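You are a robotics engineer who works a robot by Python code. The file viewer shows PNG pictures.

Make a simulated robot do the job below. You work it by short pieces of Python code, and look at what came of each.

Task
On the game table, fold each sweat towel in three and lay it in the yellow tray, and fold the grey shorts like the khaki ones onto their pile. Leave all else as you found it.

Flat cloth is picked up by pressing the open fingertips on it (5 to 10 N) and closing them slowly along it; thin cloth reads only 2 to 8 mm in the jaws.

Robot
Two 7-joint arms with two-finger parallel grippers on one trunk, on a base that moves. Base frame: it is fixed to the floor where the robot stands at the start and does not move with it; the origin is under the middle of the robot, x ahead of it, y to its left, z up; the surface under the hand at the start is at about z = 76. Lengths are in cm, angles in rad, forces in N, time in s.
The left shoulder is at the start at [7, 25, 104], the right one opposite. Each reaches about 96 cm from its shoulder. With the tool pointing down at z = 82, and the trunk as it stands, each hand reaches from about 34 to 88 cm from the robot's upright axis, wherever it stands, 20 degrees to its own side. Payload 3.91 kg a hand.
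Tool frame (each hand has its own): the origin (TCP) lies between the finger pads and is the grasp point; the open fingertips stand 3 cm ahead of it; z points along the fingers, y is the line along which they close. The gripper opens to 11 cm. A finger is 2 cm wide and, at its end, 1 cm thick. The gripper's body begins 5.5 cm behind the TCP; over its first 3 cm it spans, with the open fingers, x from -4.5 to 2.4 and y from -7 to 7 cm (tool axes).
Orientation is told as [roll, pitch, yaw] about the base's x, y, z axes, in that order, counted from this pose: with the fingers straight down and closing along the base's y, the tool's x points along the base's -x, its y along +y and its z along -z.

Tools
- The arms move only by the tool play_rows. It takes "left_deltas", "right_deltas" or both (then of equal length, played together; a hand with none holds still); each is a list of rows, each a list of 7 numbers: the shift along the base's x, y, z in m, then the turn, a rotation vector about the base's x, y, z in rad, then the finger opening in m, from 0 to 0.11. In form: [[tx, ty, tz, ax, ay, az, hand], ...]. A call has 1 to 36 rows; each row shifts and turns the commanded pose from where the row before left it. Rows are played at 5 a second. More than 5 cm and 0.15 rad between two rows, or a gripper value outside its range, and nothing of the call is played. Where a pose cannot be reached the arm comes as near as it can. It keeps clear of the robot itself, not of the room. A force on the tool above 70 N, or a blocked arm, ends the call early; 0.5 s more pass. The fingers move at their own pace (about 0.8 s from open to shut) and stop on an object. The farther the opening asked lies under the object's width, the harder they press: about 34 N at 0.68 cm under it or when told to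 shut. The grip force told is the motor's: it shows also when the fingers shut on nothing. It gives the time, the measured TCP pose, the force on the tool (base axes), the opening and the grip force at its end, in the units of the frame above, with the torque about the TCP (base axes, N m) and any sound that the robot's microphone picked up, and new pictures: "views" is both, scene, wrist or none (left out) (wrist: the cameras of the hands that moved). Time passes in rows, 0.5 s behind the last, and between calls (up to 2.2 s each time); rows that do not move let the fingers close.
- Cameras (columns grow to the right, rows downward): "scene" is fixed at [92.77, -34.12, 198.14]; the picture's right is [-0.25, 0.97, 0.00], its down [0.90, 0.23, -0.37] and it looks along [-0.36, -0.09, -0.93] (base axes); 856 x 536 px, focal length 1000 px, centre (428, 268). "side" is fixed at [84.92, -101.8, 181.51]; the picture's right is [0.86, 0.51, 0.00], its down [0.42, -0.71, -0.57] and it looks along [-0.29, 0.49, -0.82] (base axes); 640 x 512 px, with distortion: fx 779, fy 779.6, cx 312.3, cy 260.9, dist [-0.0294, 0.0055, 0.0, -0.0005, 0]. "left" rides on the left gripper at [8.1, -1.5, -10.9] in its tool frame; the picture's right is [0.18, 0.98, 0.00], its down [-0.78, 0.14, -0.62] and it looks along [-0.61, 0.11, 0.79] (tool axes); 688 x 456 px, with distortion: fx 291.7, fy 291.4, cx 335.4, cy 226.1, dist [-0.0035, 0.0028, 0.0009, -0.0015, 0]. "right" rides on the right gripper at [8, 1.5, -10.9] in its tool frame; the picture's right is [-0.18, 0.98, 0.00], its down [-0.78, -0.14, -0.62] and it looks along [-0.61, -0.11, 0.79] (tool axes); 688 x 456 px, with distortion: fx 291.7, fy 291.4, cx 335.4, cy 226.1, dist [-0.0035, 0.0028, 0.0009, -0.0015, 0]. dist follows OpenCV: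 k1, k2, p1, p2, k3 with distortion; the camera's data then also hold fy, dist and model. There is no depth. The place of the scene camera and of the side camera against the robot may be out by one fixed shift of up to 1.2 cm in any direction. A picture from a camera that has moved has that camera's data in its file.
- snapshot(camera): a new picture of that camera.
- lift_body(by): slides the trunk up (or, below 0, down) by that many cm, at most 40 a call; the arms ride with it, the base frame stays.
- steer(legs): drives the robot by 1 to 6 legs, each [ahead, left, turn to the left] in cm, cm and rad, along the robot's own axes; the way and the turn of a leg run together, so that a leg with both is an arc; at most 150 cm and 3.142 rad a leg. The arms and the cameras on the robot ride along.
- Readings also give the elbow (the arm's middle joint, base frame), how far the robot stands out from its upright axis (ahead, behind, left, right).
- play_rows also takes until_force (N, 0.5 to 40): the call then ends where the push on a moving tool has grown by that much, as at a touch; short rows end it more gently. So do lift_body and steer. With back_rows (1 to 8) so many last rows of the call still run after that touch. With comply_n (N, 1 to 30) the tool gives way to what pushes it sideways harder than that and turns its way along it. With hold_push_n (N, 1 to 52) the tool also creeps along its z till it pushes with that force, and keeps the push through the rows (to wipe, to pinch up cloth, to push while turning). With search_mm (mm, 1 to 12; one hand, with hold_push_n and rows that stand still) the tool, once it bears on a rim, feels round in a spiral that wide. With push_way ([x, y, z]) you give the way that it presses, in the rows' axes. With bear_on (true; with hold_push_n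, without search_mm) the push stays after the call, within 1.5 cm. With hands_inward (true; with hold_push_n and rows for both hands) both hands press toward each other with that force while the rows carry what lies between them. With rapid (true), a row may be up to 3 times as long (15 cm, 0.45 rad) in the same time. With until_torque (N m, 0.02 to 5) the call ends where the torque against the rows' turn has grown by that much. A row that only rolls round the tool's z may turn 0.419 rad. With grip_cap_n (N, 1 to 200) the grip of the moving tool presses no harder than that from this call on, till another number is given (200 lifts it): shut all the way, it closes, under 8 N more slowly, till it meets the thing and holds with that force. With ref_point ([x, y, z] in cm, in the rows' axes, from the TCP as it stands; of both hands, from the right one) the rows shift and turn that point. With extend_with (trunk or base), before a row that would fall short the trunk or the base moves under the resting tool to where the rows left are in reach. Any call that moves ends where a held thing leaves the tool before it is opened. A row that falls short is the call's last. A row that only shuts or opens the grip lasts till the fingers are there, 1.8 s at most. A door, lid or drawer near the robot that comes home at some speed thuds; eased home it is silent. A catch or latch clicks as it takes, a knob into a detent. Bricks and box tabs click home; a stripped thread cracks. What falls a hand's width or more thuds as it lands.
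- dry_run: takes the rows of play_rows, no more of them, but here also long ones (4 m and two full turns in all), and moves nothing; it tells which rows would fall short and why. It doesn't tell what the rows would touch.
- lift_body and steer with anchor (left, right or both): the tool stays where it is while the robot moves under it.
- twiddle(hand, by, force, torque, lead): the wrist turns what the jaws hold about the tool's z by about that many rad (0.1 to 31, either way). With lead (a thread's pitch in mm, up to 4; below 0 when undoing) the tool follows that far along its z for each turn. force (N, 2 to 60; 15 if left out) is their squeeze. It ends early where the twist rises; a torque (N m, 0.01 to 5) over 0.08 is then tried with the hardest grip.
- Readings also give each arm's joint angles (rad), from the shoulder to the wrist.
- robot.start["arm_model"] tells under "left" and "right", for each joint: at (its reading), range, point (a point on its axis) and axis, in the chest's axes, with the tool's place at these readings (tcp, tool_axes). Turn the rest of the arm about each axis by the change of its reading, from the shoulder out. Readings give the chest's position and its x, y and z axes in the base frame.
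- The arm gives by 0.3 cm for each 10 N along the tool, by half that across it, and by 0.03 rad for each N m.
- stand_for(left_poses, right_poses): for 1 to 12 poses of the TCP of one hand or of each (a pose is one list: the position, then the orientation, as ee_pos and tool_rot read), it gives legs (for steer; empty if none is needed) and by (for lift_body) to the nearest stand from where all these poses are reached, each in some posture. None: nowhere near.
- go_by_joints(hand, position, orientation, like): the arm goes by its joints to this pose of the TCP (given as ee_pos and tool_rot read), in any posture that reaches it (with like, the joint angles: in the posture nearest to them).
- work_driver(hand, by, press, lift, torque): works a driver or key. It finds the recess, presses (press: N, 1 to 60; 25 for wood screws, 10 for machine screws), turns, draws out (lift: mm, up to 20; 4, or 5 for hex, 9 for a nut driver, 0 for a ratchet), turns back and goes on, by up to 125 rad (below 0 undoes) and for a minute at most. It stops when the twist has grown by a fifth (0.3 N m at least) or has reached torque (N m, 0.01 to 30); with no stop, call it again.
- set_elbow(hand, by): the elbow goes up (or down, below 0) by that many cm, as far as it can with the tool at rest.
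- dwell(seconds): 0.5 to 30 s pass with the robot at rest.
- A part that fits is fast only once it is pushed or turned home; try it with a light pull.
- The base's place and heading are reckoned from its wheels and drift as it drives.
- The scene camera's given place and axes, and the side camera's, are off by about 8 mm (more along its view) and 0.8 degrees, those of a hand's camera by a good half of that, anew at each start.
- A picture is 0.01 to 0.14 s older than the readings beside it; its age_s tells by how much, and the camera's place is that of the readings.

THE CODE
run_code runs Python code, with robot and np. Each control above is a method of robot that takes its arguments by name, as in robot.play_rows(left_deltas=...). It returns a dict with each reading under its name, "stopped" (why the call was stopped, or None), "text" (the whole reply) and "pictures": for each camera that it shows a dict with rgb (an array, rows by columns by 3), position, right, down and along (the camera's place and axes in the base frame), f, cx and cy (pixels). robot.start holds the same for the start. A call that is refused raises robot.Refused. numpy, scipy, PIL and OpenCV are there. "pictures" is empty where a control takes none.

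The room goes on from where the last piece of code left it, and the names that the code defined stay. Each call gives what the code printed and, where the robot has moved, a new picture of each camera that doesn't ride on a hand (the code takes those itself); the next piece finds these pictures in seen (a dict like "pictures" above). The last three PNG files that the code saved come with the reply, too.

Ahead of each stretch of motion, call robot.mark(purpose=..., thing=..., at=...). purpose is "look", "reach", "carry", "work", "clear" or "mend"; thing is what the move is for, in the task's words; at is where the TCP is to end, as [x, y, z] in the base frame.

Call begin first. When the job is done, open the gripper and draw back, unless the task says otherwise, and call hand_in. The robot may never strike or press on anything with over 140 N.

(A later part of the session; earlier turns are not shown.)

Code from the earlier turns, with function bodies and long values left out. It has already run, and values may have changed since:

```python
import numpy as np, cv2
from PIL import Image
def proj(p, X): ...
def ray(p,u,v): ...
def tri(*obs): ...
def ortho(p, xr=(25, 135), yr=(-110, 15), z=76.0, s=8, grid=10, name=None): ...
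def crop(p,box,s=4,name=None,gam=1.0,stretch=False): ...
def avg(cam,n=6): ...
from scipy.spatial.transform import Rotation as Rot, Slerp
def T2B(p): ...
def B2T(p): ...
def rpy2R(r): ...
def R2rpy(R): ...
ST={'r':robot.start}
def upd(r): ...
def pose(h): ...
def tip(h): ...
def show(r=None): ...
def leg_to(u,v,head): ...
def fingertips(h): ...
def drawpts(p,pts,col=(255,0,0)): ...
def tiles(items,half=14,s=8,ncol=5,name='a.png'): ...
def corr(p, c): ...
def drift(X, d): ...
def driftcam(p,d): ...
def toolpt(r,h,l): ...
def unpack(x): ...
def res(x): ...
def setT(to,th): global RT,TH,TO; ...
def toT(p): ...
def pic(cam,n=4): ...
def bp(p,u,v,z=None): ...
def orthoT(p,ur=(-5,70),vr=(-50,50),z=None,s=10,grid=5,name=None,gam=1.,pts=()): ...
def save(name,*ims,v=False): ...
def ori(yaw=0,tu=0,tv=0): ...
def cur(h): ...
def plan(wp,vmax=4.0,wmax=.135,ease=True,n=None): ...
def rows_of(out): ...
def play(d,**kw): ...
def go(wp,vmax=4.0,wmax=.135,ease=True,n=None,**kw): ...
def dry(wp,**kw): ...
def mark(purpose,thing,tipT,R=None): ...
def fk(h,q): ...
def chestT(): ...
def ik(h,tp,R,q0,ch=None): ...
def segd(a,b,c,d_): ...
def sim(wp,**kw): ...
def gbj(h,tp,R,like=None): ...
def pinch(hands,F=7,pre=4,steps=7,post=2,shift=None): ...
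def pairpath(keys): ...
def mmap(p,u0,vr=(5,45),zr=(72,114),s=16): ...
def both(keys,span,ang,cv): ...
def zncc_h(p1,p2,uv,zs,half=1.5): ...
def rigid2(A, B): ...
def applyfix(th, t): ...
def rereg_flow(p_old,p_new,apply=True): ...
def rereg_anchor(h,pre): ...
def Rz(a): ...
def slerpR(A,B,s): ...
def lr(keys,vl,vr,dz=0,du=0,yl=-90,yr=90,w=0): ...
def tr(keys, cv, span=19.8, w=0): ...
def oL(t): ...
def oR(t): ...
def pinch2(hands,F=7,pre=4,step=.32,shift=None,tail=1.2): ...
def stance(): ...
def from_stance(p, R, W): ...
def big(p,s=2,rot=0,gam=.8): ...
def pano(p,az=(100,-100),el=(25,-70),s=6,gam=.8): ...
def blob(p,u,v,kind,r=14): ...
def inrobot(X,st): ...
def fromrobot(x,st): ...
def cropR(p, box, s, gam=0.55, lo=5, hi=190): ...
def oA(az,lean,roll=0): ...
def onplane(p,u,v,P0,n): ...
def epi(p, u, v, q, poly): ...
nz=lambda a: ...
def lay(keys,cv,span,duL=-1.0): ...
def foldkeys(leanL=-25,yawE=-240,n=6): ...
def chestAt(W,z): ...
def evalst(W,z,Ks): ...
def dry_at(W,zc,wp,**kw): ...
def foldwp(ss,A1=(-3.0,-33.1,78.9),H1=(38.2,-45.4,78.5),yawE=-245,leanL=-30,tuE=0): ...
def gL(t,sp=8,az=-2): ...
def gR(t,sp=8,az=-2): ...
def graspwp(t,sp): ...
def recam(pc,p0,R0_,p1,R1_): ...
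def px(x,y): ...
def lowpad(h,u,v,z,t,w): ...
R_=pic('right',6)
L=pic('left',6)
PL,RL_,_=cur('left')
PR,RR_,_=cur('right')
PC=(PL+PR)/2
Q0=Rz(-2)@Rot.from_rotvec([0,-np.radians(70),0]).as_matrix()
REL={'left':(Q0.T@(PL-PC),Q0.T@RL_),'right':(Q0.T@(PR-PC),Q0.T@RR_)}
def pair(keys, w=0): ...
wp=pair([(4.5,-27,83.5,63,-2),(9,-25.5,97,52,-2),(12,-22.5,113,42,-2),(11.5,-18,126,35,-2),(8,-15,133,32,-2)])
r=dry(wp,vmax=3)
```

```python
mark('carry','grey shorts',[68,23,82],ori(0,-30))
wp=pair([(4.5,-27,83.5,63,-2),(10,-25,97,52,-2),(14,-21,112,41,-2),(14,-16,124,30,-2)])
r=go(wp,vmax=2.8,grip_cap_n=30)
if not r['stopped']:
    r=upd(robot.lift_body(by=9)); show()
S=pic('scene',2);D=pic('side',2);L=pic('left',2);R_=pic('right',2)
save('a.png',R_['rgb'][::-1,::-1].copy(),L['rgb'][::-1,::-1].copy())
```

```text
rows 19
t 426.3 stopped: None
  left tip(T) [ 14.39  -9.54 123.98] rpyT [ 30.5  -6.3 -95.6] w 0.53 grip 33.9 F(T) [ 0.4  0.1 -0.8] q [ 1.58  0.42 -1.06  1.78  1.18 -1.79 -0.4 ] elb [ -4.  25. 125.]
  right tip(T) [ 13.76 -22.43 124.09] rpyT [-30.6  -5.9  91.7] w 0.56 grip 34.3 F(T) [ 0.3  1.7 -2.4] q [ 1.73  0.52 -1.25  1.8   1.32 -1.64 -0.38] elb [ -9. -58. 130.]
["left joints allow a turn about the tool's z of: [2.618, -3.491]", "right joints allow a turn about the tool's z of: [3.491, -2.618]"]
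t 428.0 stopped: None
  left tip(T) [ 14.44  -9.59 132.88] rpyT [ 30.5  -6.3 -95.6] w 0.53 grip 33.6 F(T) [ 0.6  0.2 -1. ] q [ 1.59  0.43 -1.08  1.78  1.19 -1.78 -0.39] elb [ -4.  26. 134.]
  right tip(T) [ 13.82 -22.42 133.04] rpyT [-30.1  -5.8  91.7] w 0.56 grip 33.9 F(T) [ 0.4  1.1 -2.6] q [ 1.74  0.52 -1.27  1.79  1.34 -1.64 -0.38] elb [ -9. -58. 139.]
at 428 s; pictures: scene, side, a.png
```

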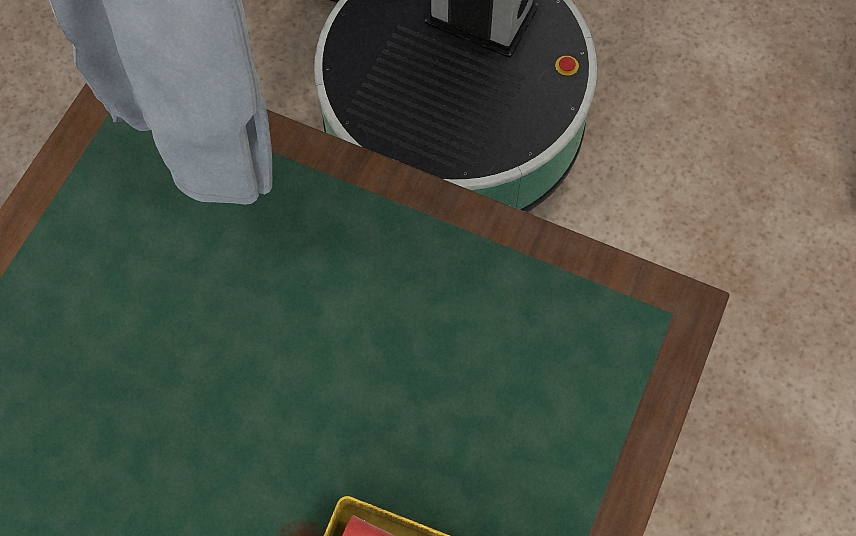

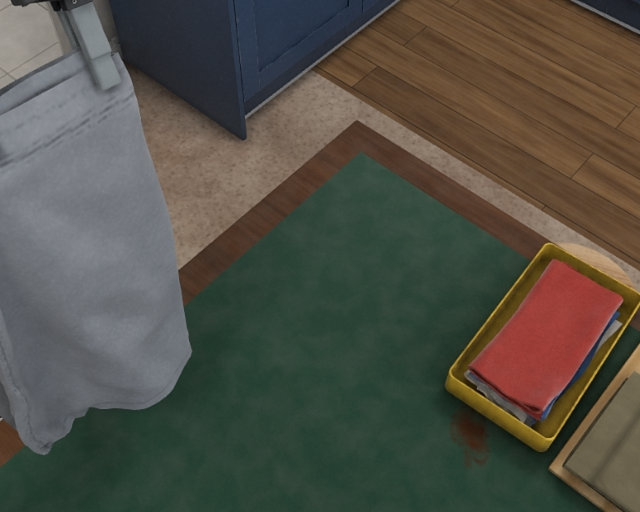

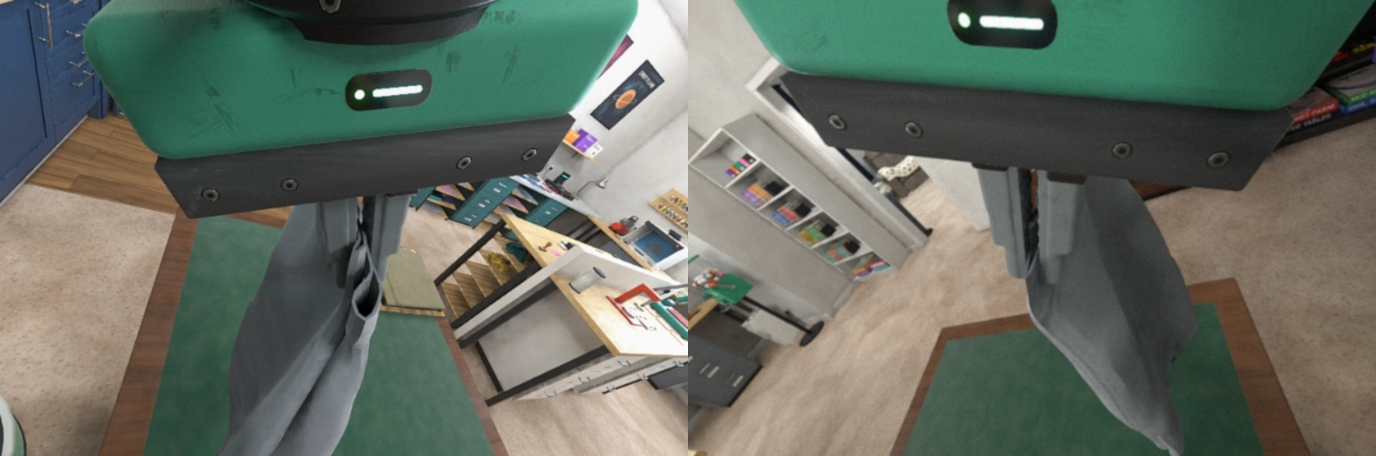

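```python
def legs_path(P):
    u0,v0,h0=stance(); out=[]
    for u1,v1,h1 in P:
        th=np.radians((h1-h0+180)%360-180); d=(Rz(-h0)@np.array([u1-u0,v1-v0,0]))[:2]
        if abs(th)>1e-4: d=np.linalg.solve(np.array([[np.sin(th),-(1-np.cos(th))],[1-np.cos(th),np.sin(th)]])/th,d)
        out.append([float(d[0]),float(d[1]),float(th)]); u0,v0,h0=u1,v1,h1
    return out
P=[(-37,22,0),(-33.5,62,0),(-21,100,-14),(15,123,-45),(70,123,-90),(112,102,-130)]
lg=legs_path(P); print(stance(),np.round(lg,2))
r=upd(robot.steer(legs=lg)); show(); print(stance())
print([l for l in r['text'].split('\n') if not l.startswith(('left_','right_'))])
D=pic('side',2);L=pic('left',2);R_=pic('right',2)
save('a.png',R_['rgb'][::-1,::-1].copy(),L['rgb'][::-1,::-1].copy())
save('b.png',orthoT(R_,(20,130),(-30,90),z=76.6,s=6,grid=10),orthoT(L,(20,130),(-30,90),z=76.6,s=6,grid=10))
```

```text
(np.float64(-49.6090238677741), np.float64(-12.61202869534837), np.float64(-2.5649889305119653)) [[ 1.183e+01  3.489e+01  4.000e-02]
 [ 3.500e+00  4.000e+01  0.000e+00]
 [ 7.800e+00  3.934e+01 -2.400e-01]
 [ 2.025e+01  3.821e+01 -5.400e-01]
 [ 2.160e+01  5.214e+01 -7.900e-01]
 [ 5.480e+00  4.761e+01 -7.000e-01]]
t 445.0 stopped: None
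  left tip(T) [ 77.32  51.28 132.95] rpyT [ 30.1  -6.3 138.8] w 0.53 grip 33.7 F(T) [-0.  -0.5 -0.8] q [ 1.59  0.42 -1.07  1.77  1.2  -1.79 -0.39] elb [116.  46. 134.]
  right tip(T) [ 67.25  59.38 133.05] rpyT [-30.1  -5.7 -34. ] w 0.56 grip 34.0 F(T) [ 0.8 -1.1 -2.9] q [ 1.74  0.52 -1.27  1.79  1.34 -1.64 -0.38] elb [ 52.  99. 140.]
(np.float64(112.32234880129197), np.float64(104.88071595517054), np.float64(-128.15733762318843))
['time_s: 445.0', 'trunk travel left (down, up): [-76.3, 17.7]', 'robot x, y, heading: [159.67, 26.56, -2.43]', 'stands out: [65.0, 29.0, 48.0, 51.0]', 'chest position: [159.13, 26.29, 132.82]', 'chest axes: [[-0.7561, -0.6544, -0.0049], [0.6544, -0.7561, -0.0003], [-0.0035, -0.0034, 1.0]]']
at 445 s; pictures: scene, side, a.png, b.png
```

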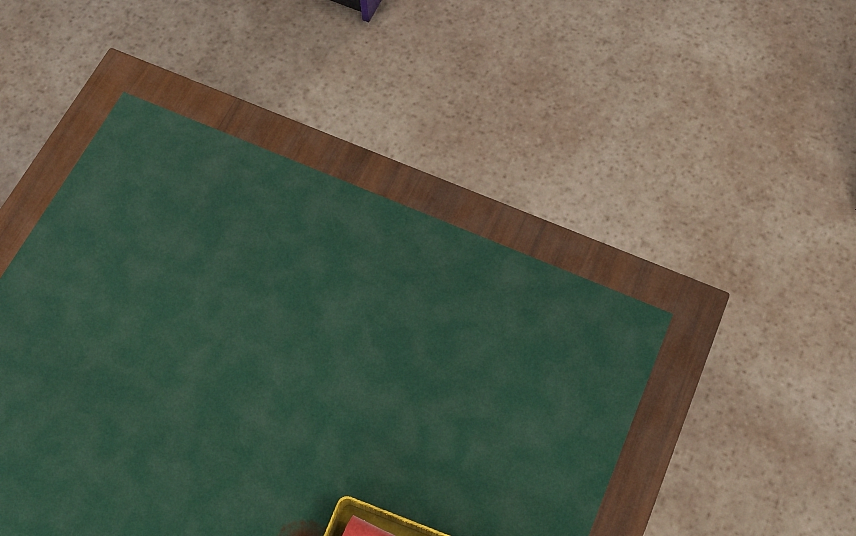

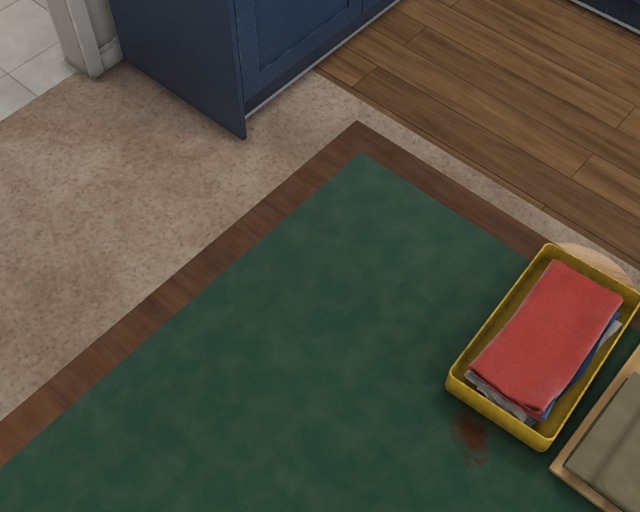

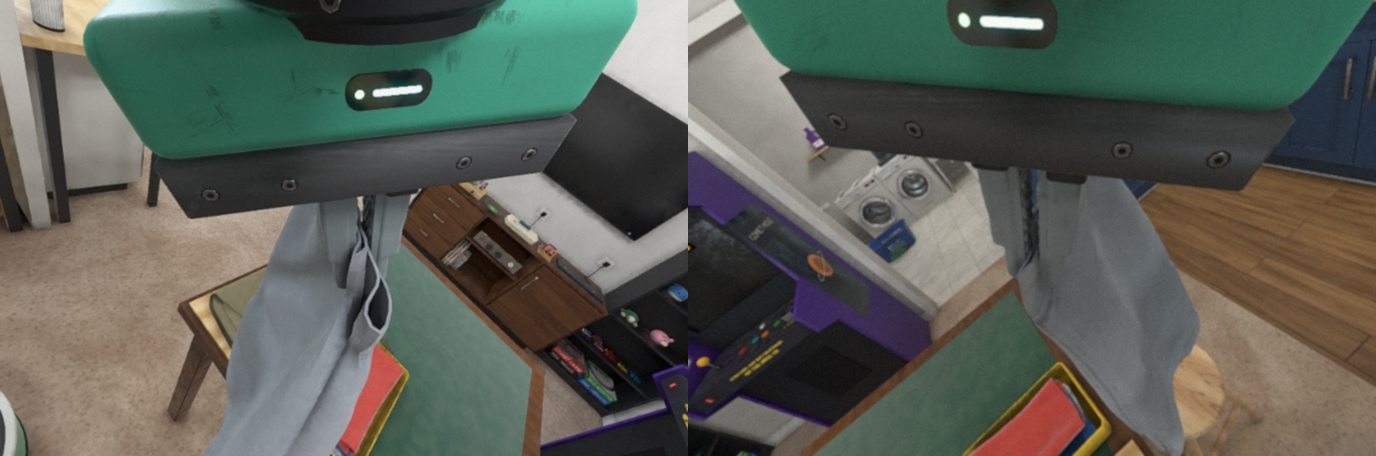

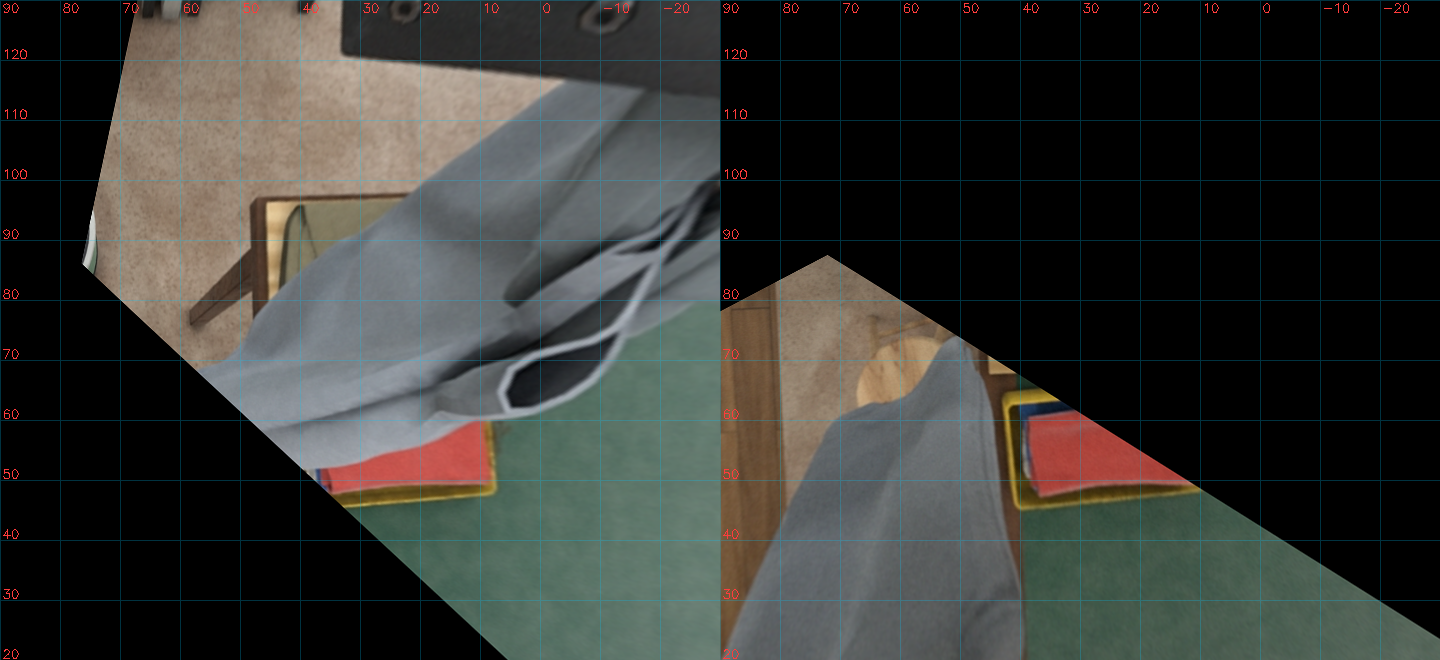

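```python
def rp(x,y): return 687-x,455-y
def lp(x,y): return 687-(x-688),455-y
obs=[bp(R_,*rp(180,303),76.4),bp(R_,*rp(531,368),76.4),bp(R_,*rp(408,374),81.2),bp(L,*lp(1014,293),76.4),bp(L,*lp(1058,364),81.2)]
true=[(93.3,46.8),(6,-41),(45.2,13.4),(6,41),(43.6,42.2)]
th,t,e=rigid2(true,obs); print(np.round(obs,1),np.degrees(th),t,e.round(1))
applyfix(th,t); print(stance())
R_=pic('right',2); L=pic('left',2)
save('b.png',orthoT(R_,(60,220),(-70,130),z=0,s=4,grid=10))
print('table leg foot',bp(R_,*rp(172,418),0).round(0))
```

```text
[[ 97.1  47.1  76.4]
 [ 12.1 -43.4  76.4]
 [ 49.1  12.3  81.2]
 [ 14.5  38.7  76.4]
 [ 48.8  40.8  81.2]] -0.9323575786213223 [-5.80127354  2.10126173] [1.5 0.7 1.7 3.3 0.1]
(np.float64(108.21282215567196), np.float64(105.14038343372614), np.float64(-129.08969520180975))
table leg foot [85. 44.  0.]
at 448 s; pictures: b.png
```

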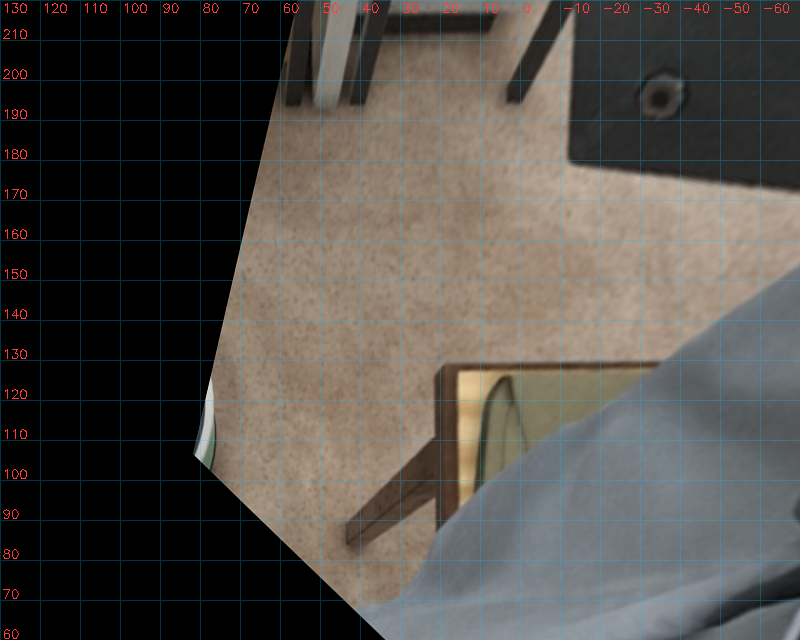

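```python
CV=22.7
keys=[(66,CV,130,28,180),(63,CV,125,24,180),(74,CV,119.5,18,180),(86,CV,116,8,180),(93.5,CV,104,-2,180),(88,CV,102.5,-10,180),(79,CV,98.5,-20,180),(72,CV,91,-29,180),(68.7,CV,83.3,-35,180),(66,CV,88,-30,180)]
wp=pair(keys)
for ub in(125,128,131):
    for zc in(133,124):
        W=(ub,CV,180); print(W,zc,end=' '); r=dry_at(W,zc,wp,vmax=4)
        ch=chestAt(W,zc); q=np.array(ST['r']['left_joint angles']); s=''
        for k in wp['left']:
            q,e,pts=ik('left',k[0],k[1],q,ch); s+=f' {q[3]:.1f}/{q[5]:.1f}/{e:.0f}'
        print('    ',s)
```

```text
(125, 22.7, 180) 133 25 every row is in reach
      1.9/-1.8/0 1.8/-1.7/0 2.1/-1.8/0 2.3/-1.8/0 2.4/-1.7/0 2.2/-1.7/0 1.8/-1.7/0 1.3/-1.7/0 0.9/-1.7/0 0.9/-1.7/0
(125, 22.7, 180) 124 25 every row is in reach
      1.8/-1.9/0 1.7/-1.8/0 2.0/-1.9/0 2.3/-1.9/0 2.4/-1.8/0 2.2/-1.8/0 1.8/-1.8/0 1.4/-1.8/0 1.1/-1.8/0 1.1/-1.8/0
(128, 22.7, 180) 133 24 every row is in reach
      1.8/-1.8/0 1.7/-1.7/0 2.0/-1.8/0 2.3/-1.8/0 2.3/-1.7/0 2.1/-1.7/0 1.7/-1.7/0 1.2/-1.7/0 0.6/-1.7/0 0.8/-1.7/0
(128, 22.7, 180) 124 25 every row is in reach
      1.7/-1.9/0 1.6/-1.8/0 1.9/-1.9/0 2.2/-1.9/0 2.4/-1.8/0 2.1/-1.8/0 1.7/-1.8/0 1.3/-1.8/0 0.9/-1.8/0 1.0/-1.8/0
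(131, 22.7, 180) 133 24 every row is in reach
      1.7/-1.7/0 1.6/-1.7/0 1.9/-1.8/0 2.2/-1.8/0 2.3/-1.7/0 2.0/-1.7/0 1.6/-1.7/0 1.0/-1.7/0 0.3/-1.7/0 0.5/-1.7/0
(131, 22.7, 180) 124 25 every row is in reach
      1.6/-1.8/0 1.5/-1.8/0 1.9/-1.9/0 2.1/-1.9/0 2.3/-1.8/0 2.1/-1.8/0 1.6/-1.8/0 1.2/-1.9/0 0.7/-1.8/0 0.7/-1.8/0
at 448 s; pictures: scene, side
```

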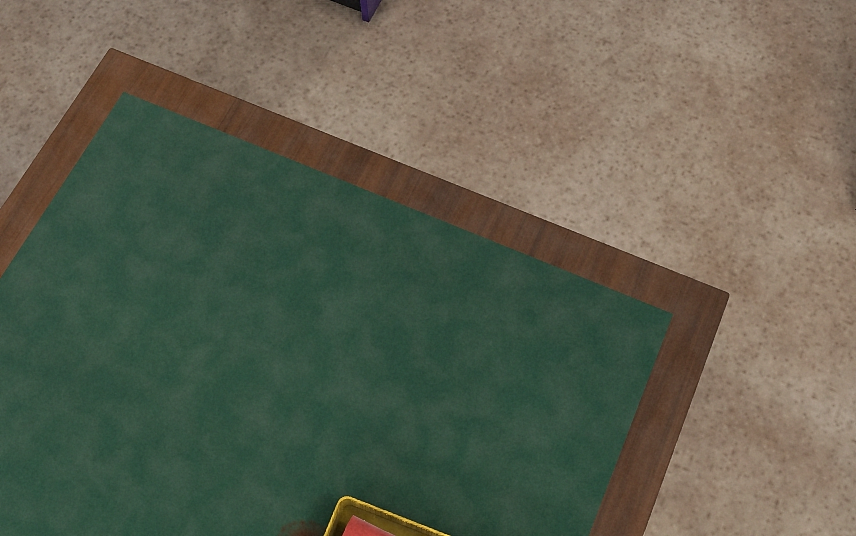

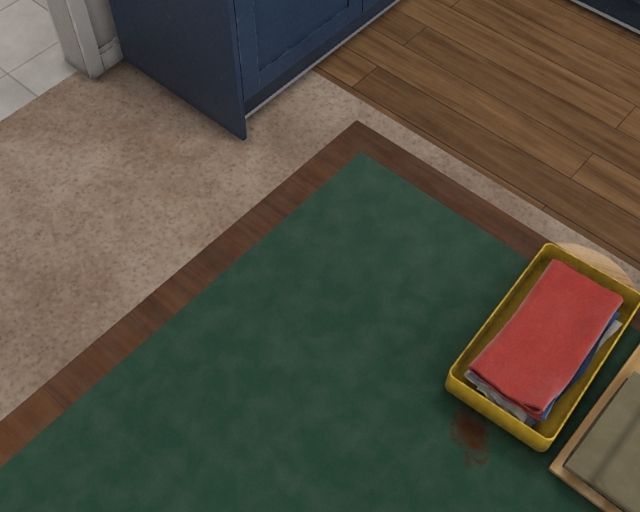

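```python
lg=legs_path([(131,66,-158),(129,CV,-180)]); print(np.round(lg,2))
r=upd(robot.steer(legs=lg)); show(); print(stance())
r=upd(robot.dwell(seconds=1.0))
S=pic('scene',1);D=pic('side',1);L=pic('left',1);R_=pic('right',1)
save('a.png',R_['rgb'][::-1,::-1].copy(),L['rgb'][::-1,::-1].copy())
save('b.png',orthoT(R_,(30,110),(-20,60),z=79.4,s=9,grid=5),orthoT(L,(30,110),(-20,60),z=79.4,s=9,grid=5))
```

```text
[[ 4.98 45.5  -0.5 ]
 [10.29 42.38 -0.38]]
t 453.4 stopped: None
  left tip(T) [ 65.51  16.59 133.01] rpyT [30.1 -6.2 87.3] w 0.53 grip 33.9 F(T) [-0.4 -0.1 -0.9] q [ 1.59  0.42 -1.07  1.77  1.2  -1.79 -0.39] elb [ 85. -18. 134.]
  right tip(T) [ 65.5   29.46 133.03] rpyT [-30.1  -5.8 -85.4] w 0.56 grip 34.1 F(T) [-0.1 -0.8 -2.2] q [ 1.74  0.52 -1.27  1.79  1.34 -1.64 -0.38] elb [ 87.  65. 139.]
(np.float64(129.22477140595535), np.float64(22.295525484040958), np.float64(180.9377677434787))
at 455 s; pictures: scene, side, a.png, b.png
```

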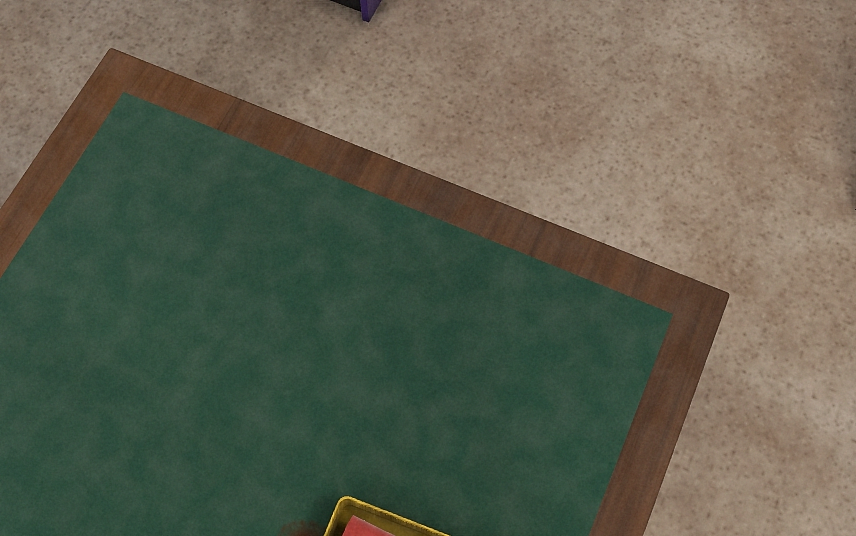

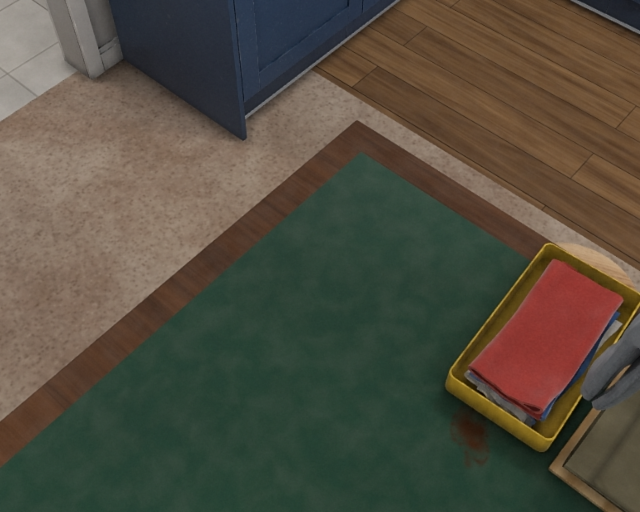

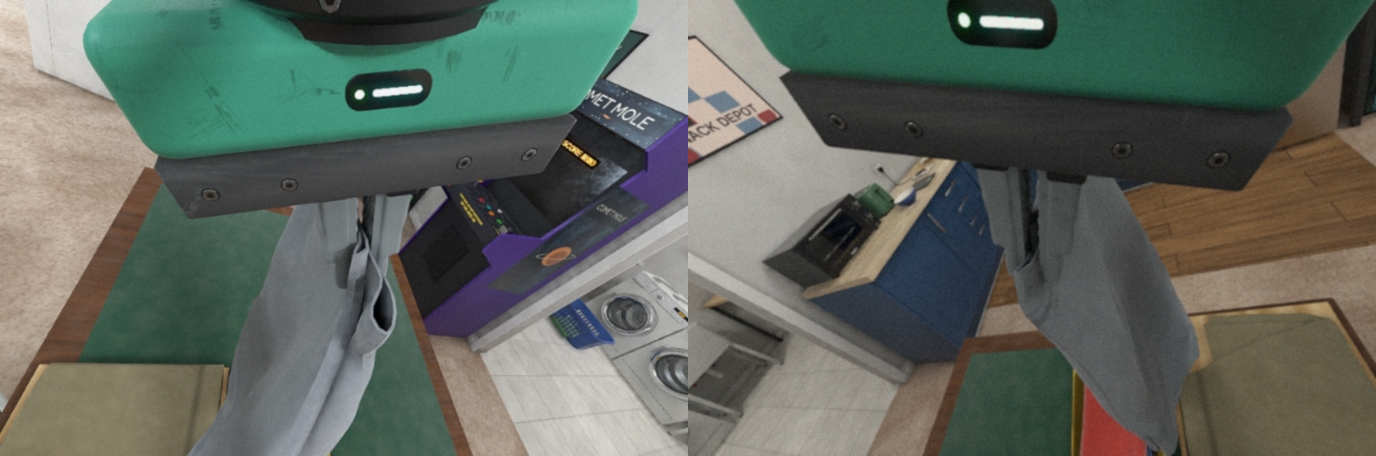

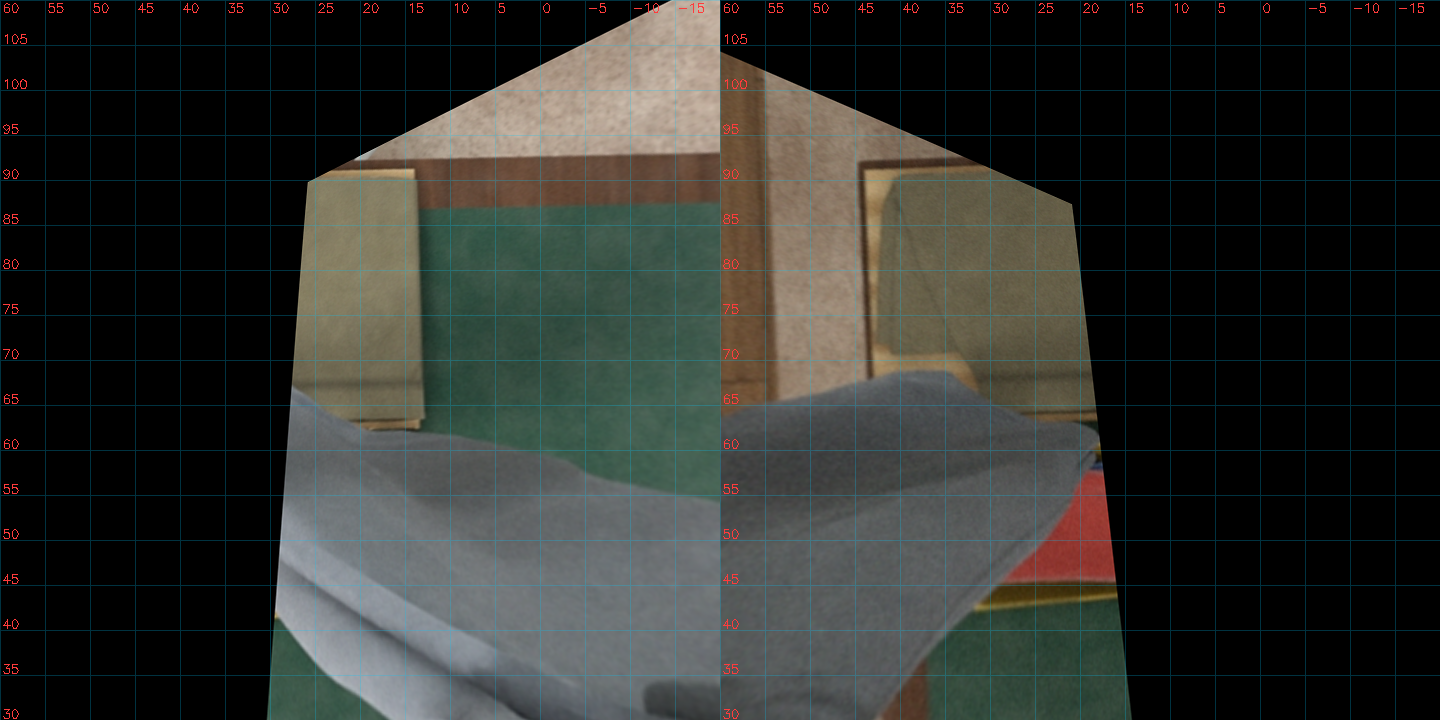

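```python
th=np.radians(-1.3); t=np.array([64.9,13.6])-(Rot.from_euler('z',th).apply([63.8,13.0,0]))[:2]; applyfix(th,t); print(stance())
D=pic('side',1);L=pic('left',1);R_=pic('right',1); show()
save('a.png',crop(D,(540,290,640,440),6,gam=.7),cropR(L,(140,0,290,150),6,gam=.7,hi=150))
Image.fromarray(cropR(R_,(300,0,680,200),3,gam=.7,hi=190)).save('b.png')
for z in(85,87,89,91): print(z,bp(D,584,395,z).round(1),bp(D,597,408,z).round(1))
```

```text
(np.float64(130.5172857740033), np.float64(21.4187005285), np.float64(179.6377677434787))
t 454.5 stopped: None
  left tip(T) [ 66.61  17.   132.95] rpyT [30.1 -6.2 86. ] w 0.53 grip 34.4 F(T) [-0.3 -0.1 -0.9] q [ 1.59  0.43 -1.07  1.77  1.2  -1.79 -0.39] elb [ 86. -18. 134.]
  right tip(T) [ 66.91  29.86 133.03] rpyT [-30.1  -5.7 -86.7] w 0.56 grip 33.4 F(T) [-0.1 -1.1 -2.7] q [ 1.74  0.52 -1.27  1.79  1.34 -1.64 -0.38] elb [ 89.  66. 139.]
85 [61.6 20.6 85. ] [63.8 20.1 85. ]
87 [61.6 19.4 87. ] [63.9 18.9 87. ]
89 [61.7 18.3 89. ] [63.9 17.8 89. ]
91 [61.7 17.1 91. ] [63.9 16.6 91. ]
at 457 s; pictures: a.png, b.png
```

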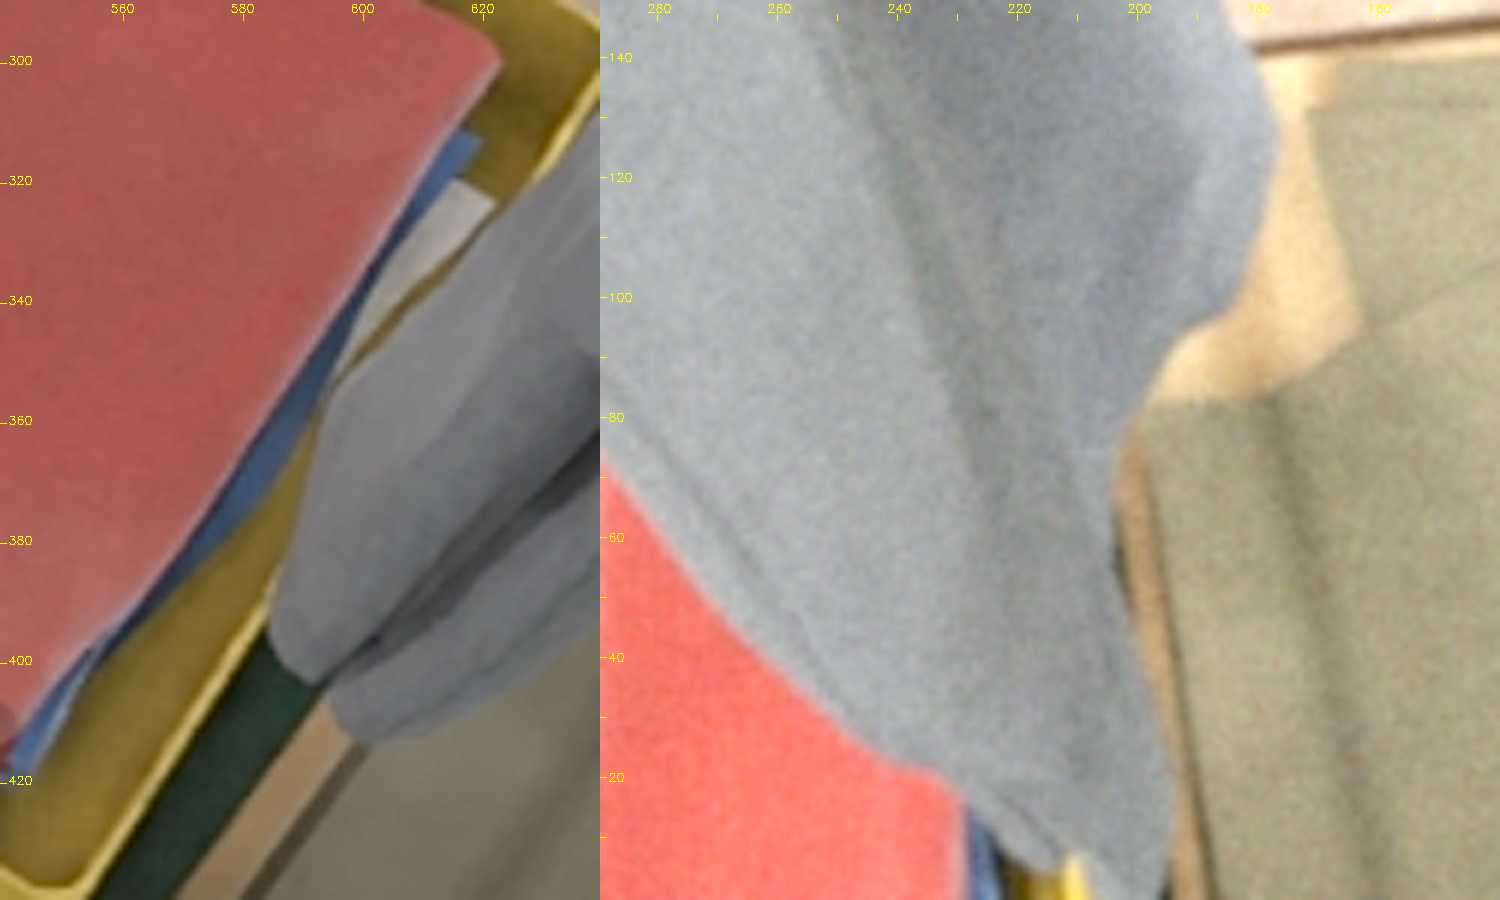

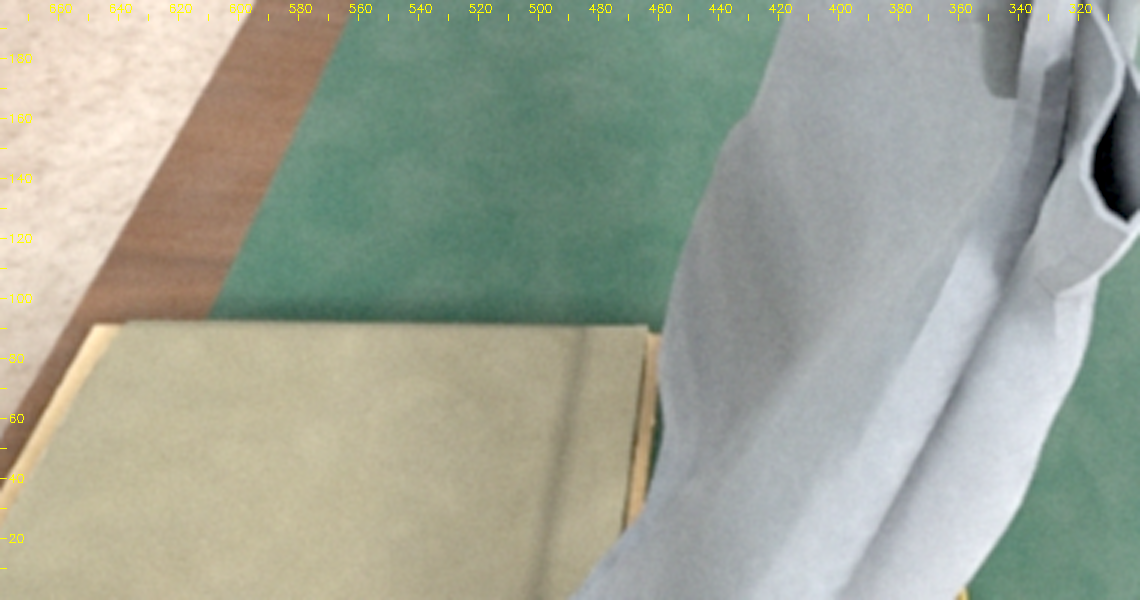

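```python
print(tri((D,590,401),(L,215,4)))
CV=22.3; AZ=180.5
mark('work','grey shorts',[84,CV,117.5],Rz(180)@ori(0,10))
wp=pair([(67.3,22.6,127.5,28,AZ),(70,CV,123.3,24,AZ),(77,CV,120.5,17,AZ),(84,CV,118,10,AZ)])
r=dry(wp,vmax=2.2)
if 'short' not in r['text']:
    r=go(wp,vmax=2.2)
    D=pic('side',3);L=pic('left',3);R_=pic('right',3)
    save('a.png',R_['rgb'][::-1,::-1].copy(),L['rgb'][::-1,::-1].copy())
    save('b.png',orthoT(R_,(50,105),(0,55),z=80,s=12),orthoT(L,(50,105),(0,55),z=80,s=12)); crop(D,(540,290,640,512),4,'c.png',gam=.7)
```

```text
(array([63.03663546, 17.3090116 , 89.85957119]), [np.float64(0.38235921742788853), np.float64(0.3823592174278782)])
14 every row is in reach
rows 14
t 460.1 stopped: None
  left tip(T) [ 84.1   15.77 117.97] rpyT [10.1 -6.8 89.2] w 0.53 grip 33.9 F(T) [-0.1  0.3 -0.5] q [ 1.44  0.56 -1.23  2.19  1.45 -1.74  0.02] elb [ 88. -22. 129.]
  right tip(T) [ 84.09  28.89 118.09] rpyT [-10.3  -7.1 -88.2] w 0.56 grip 33.5 F(T) [-0.5 -0.5 -1.8] q [ 1.53  0.59 -1.32  2.18  1.5  -1.65 -0.03] elb [ 90.  68. 132.]
["left joints allow a turn about the tool's z of: [2.967, -2.967]", "right joints allow a turn about the tool's z of: [2.967, -2.967]"]
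at 460 s; pictures: scene, side, a.png, b.png, c.png
```

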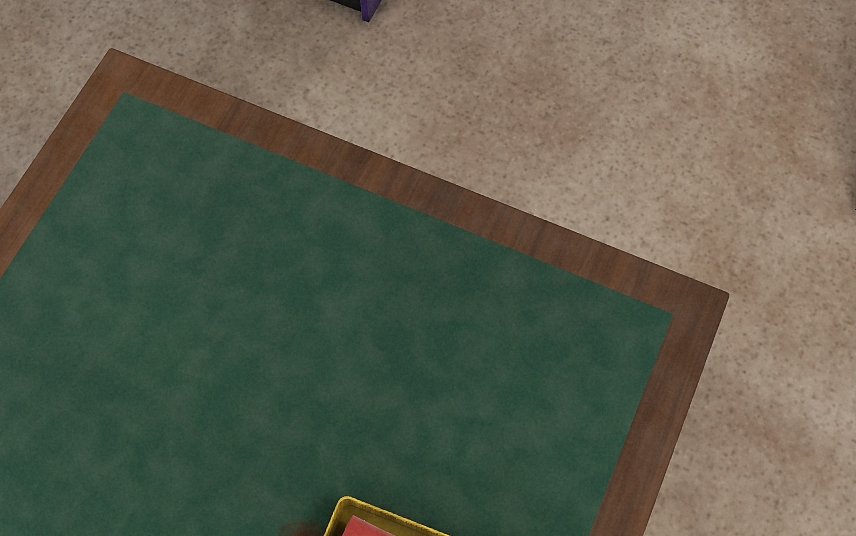

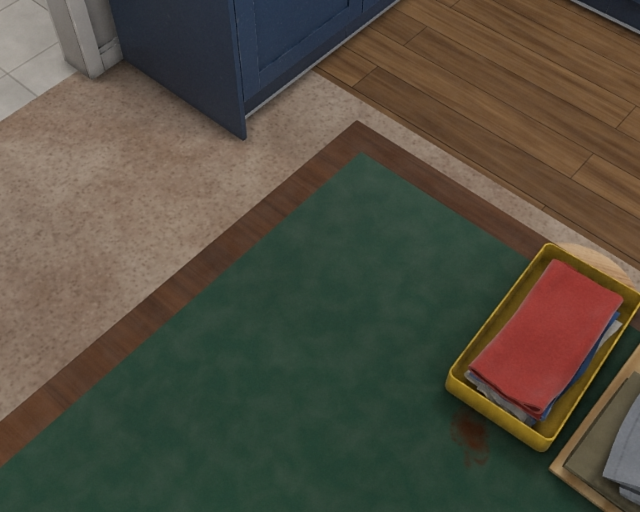

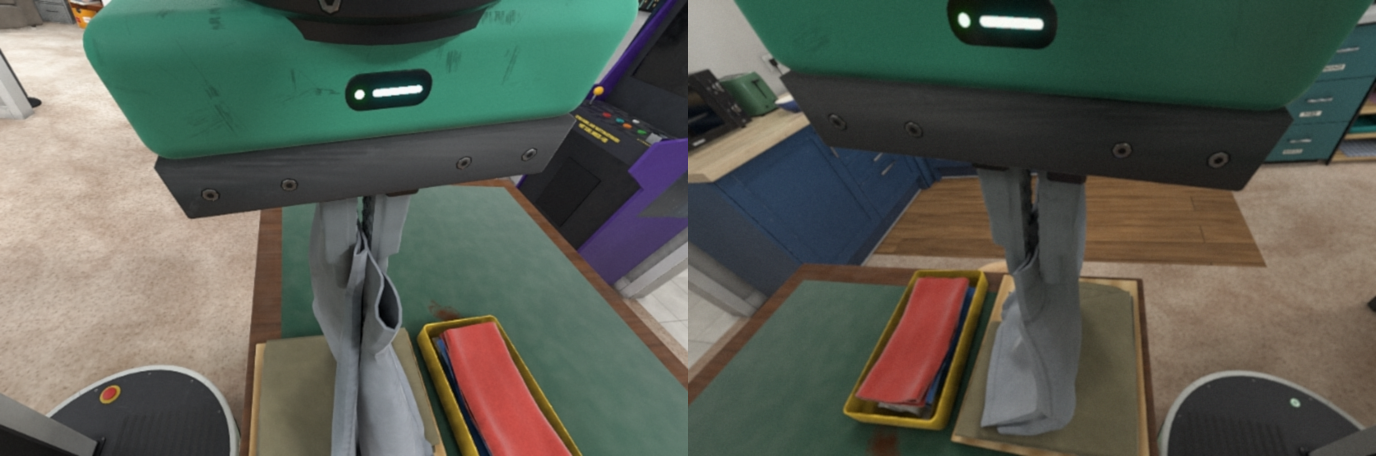

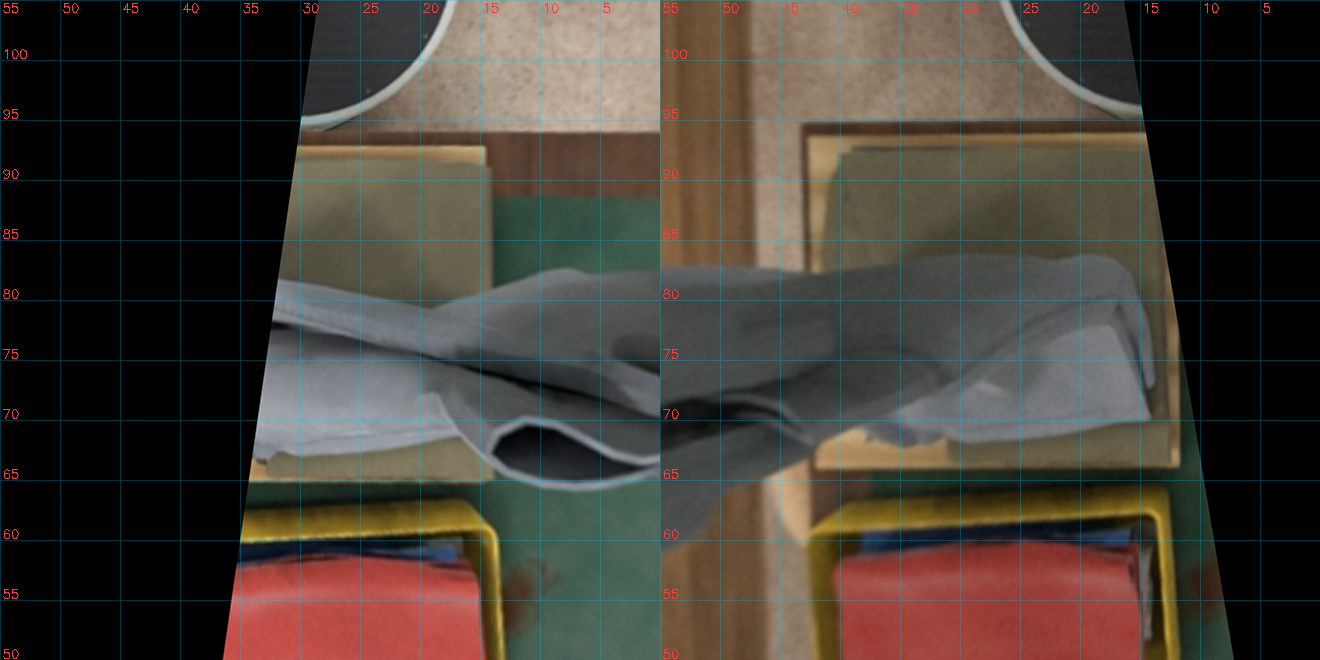

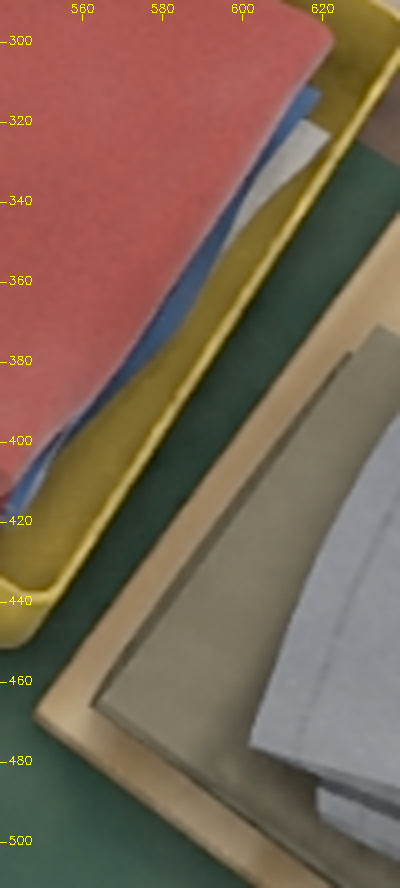

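```python
D=pic('side',6);L=pic('left',12);R_=pic('right',12)
print(bp(D,602,476,80.3).round(1),bp(D,619,492,80).round(1),bp(D,639,396,80).round(1))
save('a.png',cropR(L,(270,0,420,200),5,gam=.75,lo=15,hi=150),cropR(R_,(230,0,380,200),5,gam=.8,lo=20,hi=190))
```

```text
[69.3 14.7 80.3] [72.1 14.4 80. ] [67.4 28.6 80. ]
at 463 s; pictures: a.png
```

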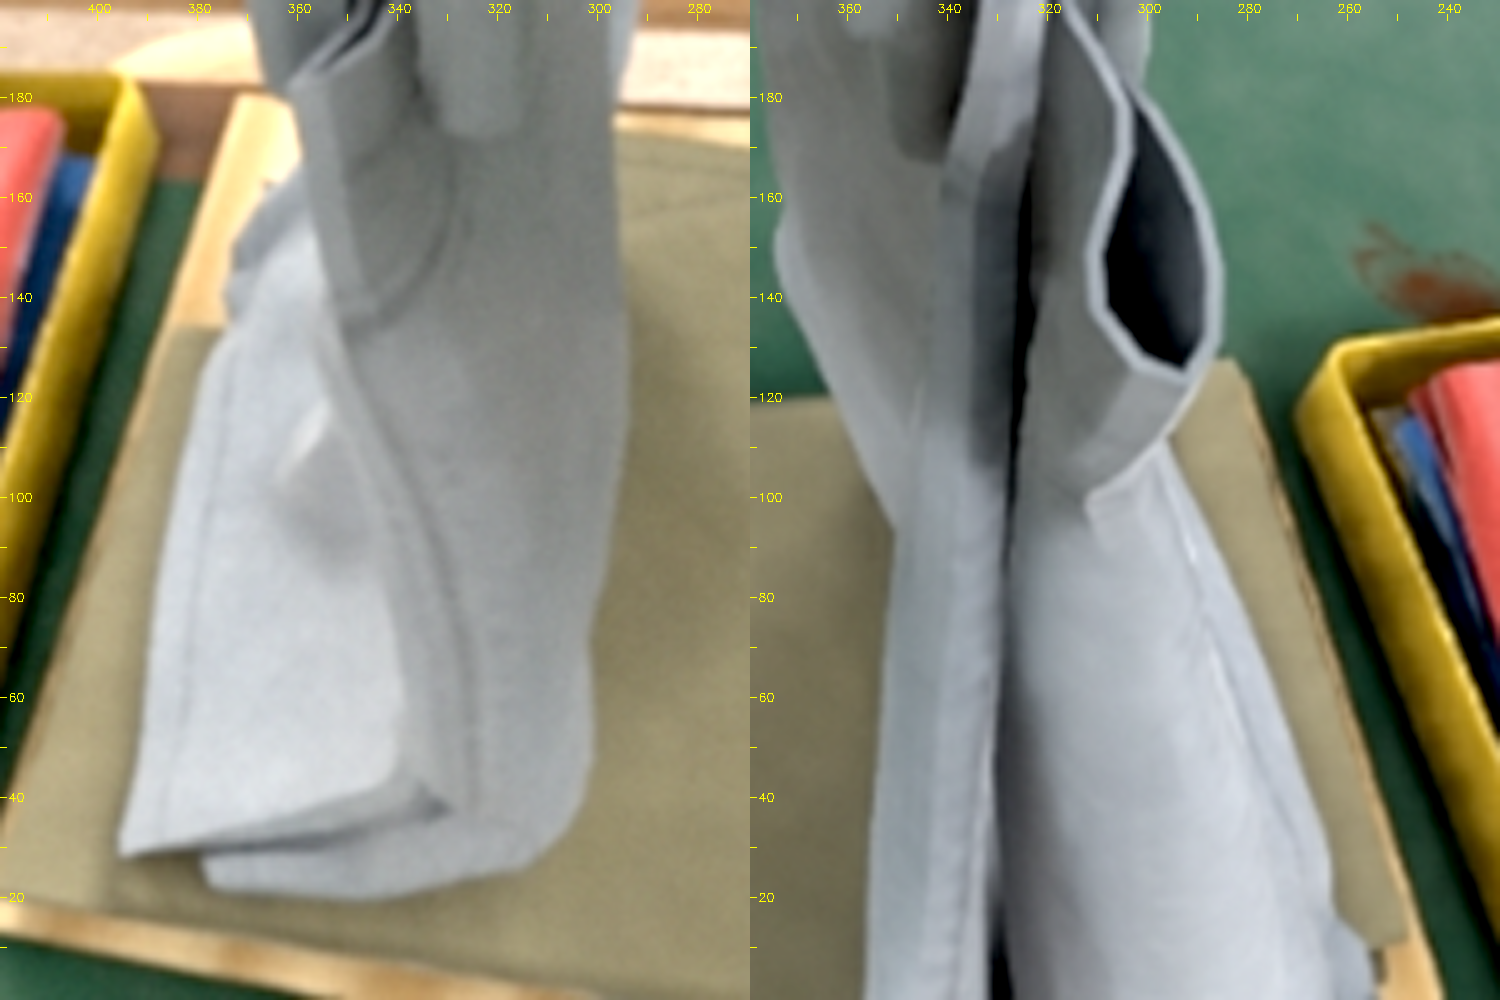

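```python
mark('work','grey shorts',[69.2,CV,82.5],Rz(180)@ori(0,-35))
wp=pair([(87,22.8,116.2,7,AZ),(91.5,23.2,110,2,AZ),(93.3,23.2,105,-3,AZ),(87.5,23,102.8,-11,AZ),(80.5,22.7,98,-20,AZ),(74,22.4,91.3,-29,AZ)])
r=dry(wp,vmax=2.2)
if 'short' not in r['text']:
    r=go(wp,vmax=2.2)
    D=pic('side',3);L=pic('left',4);R_=pic('right',4)
    save('a.png',R_['rgb'][::-1,::-1].copy(),L['rgb'][::-1,::-1].copy())
    save('b.png',orthoT(R_,(55,100),(5,50),z=80,s=14),orthoT(L,(55,100),(5,50),z=80,s=14))
```

```text
20 every row is in reach
rows 20
t 468.5 stopped: None
  left tip(T) [74.06 15.89 91.11] rpyT [-29.2  -6.3  93.9] w 0.53 grip 34.4 F(T) [-0.   0.3  0. ] q [ 1.11  0.34 -1.39  1.23  1.62 -1.66 -0.65] elb [ 89. -14. 116.]
  right tip(T) [73.91 28.88 91.43] rpyT [ 28.9  -5.5 -92.7] w 0.56 grip 33.8 F(T) [ 0.3  0.9 -1. ] q [ 1.18  0.32 -1.5   1.21  1.69 -1.63 -0.69] elb [ 88.  58. 118.]
["left joints allow a turn about the tool's z of: [2.269, -3.665]", "right joints allow a turn about the tool's z of: [3.665, -2.269]"]
at 469 s; pictures: scene, side, a.png, b.png
```

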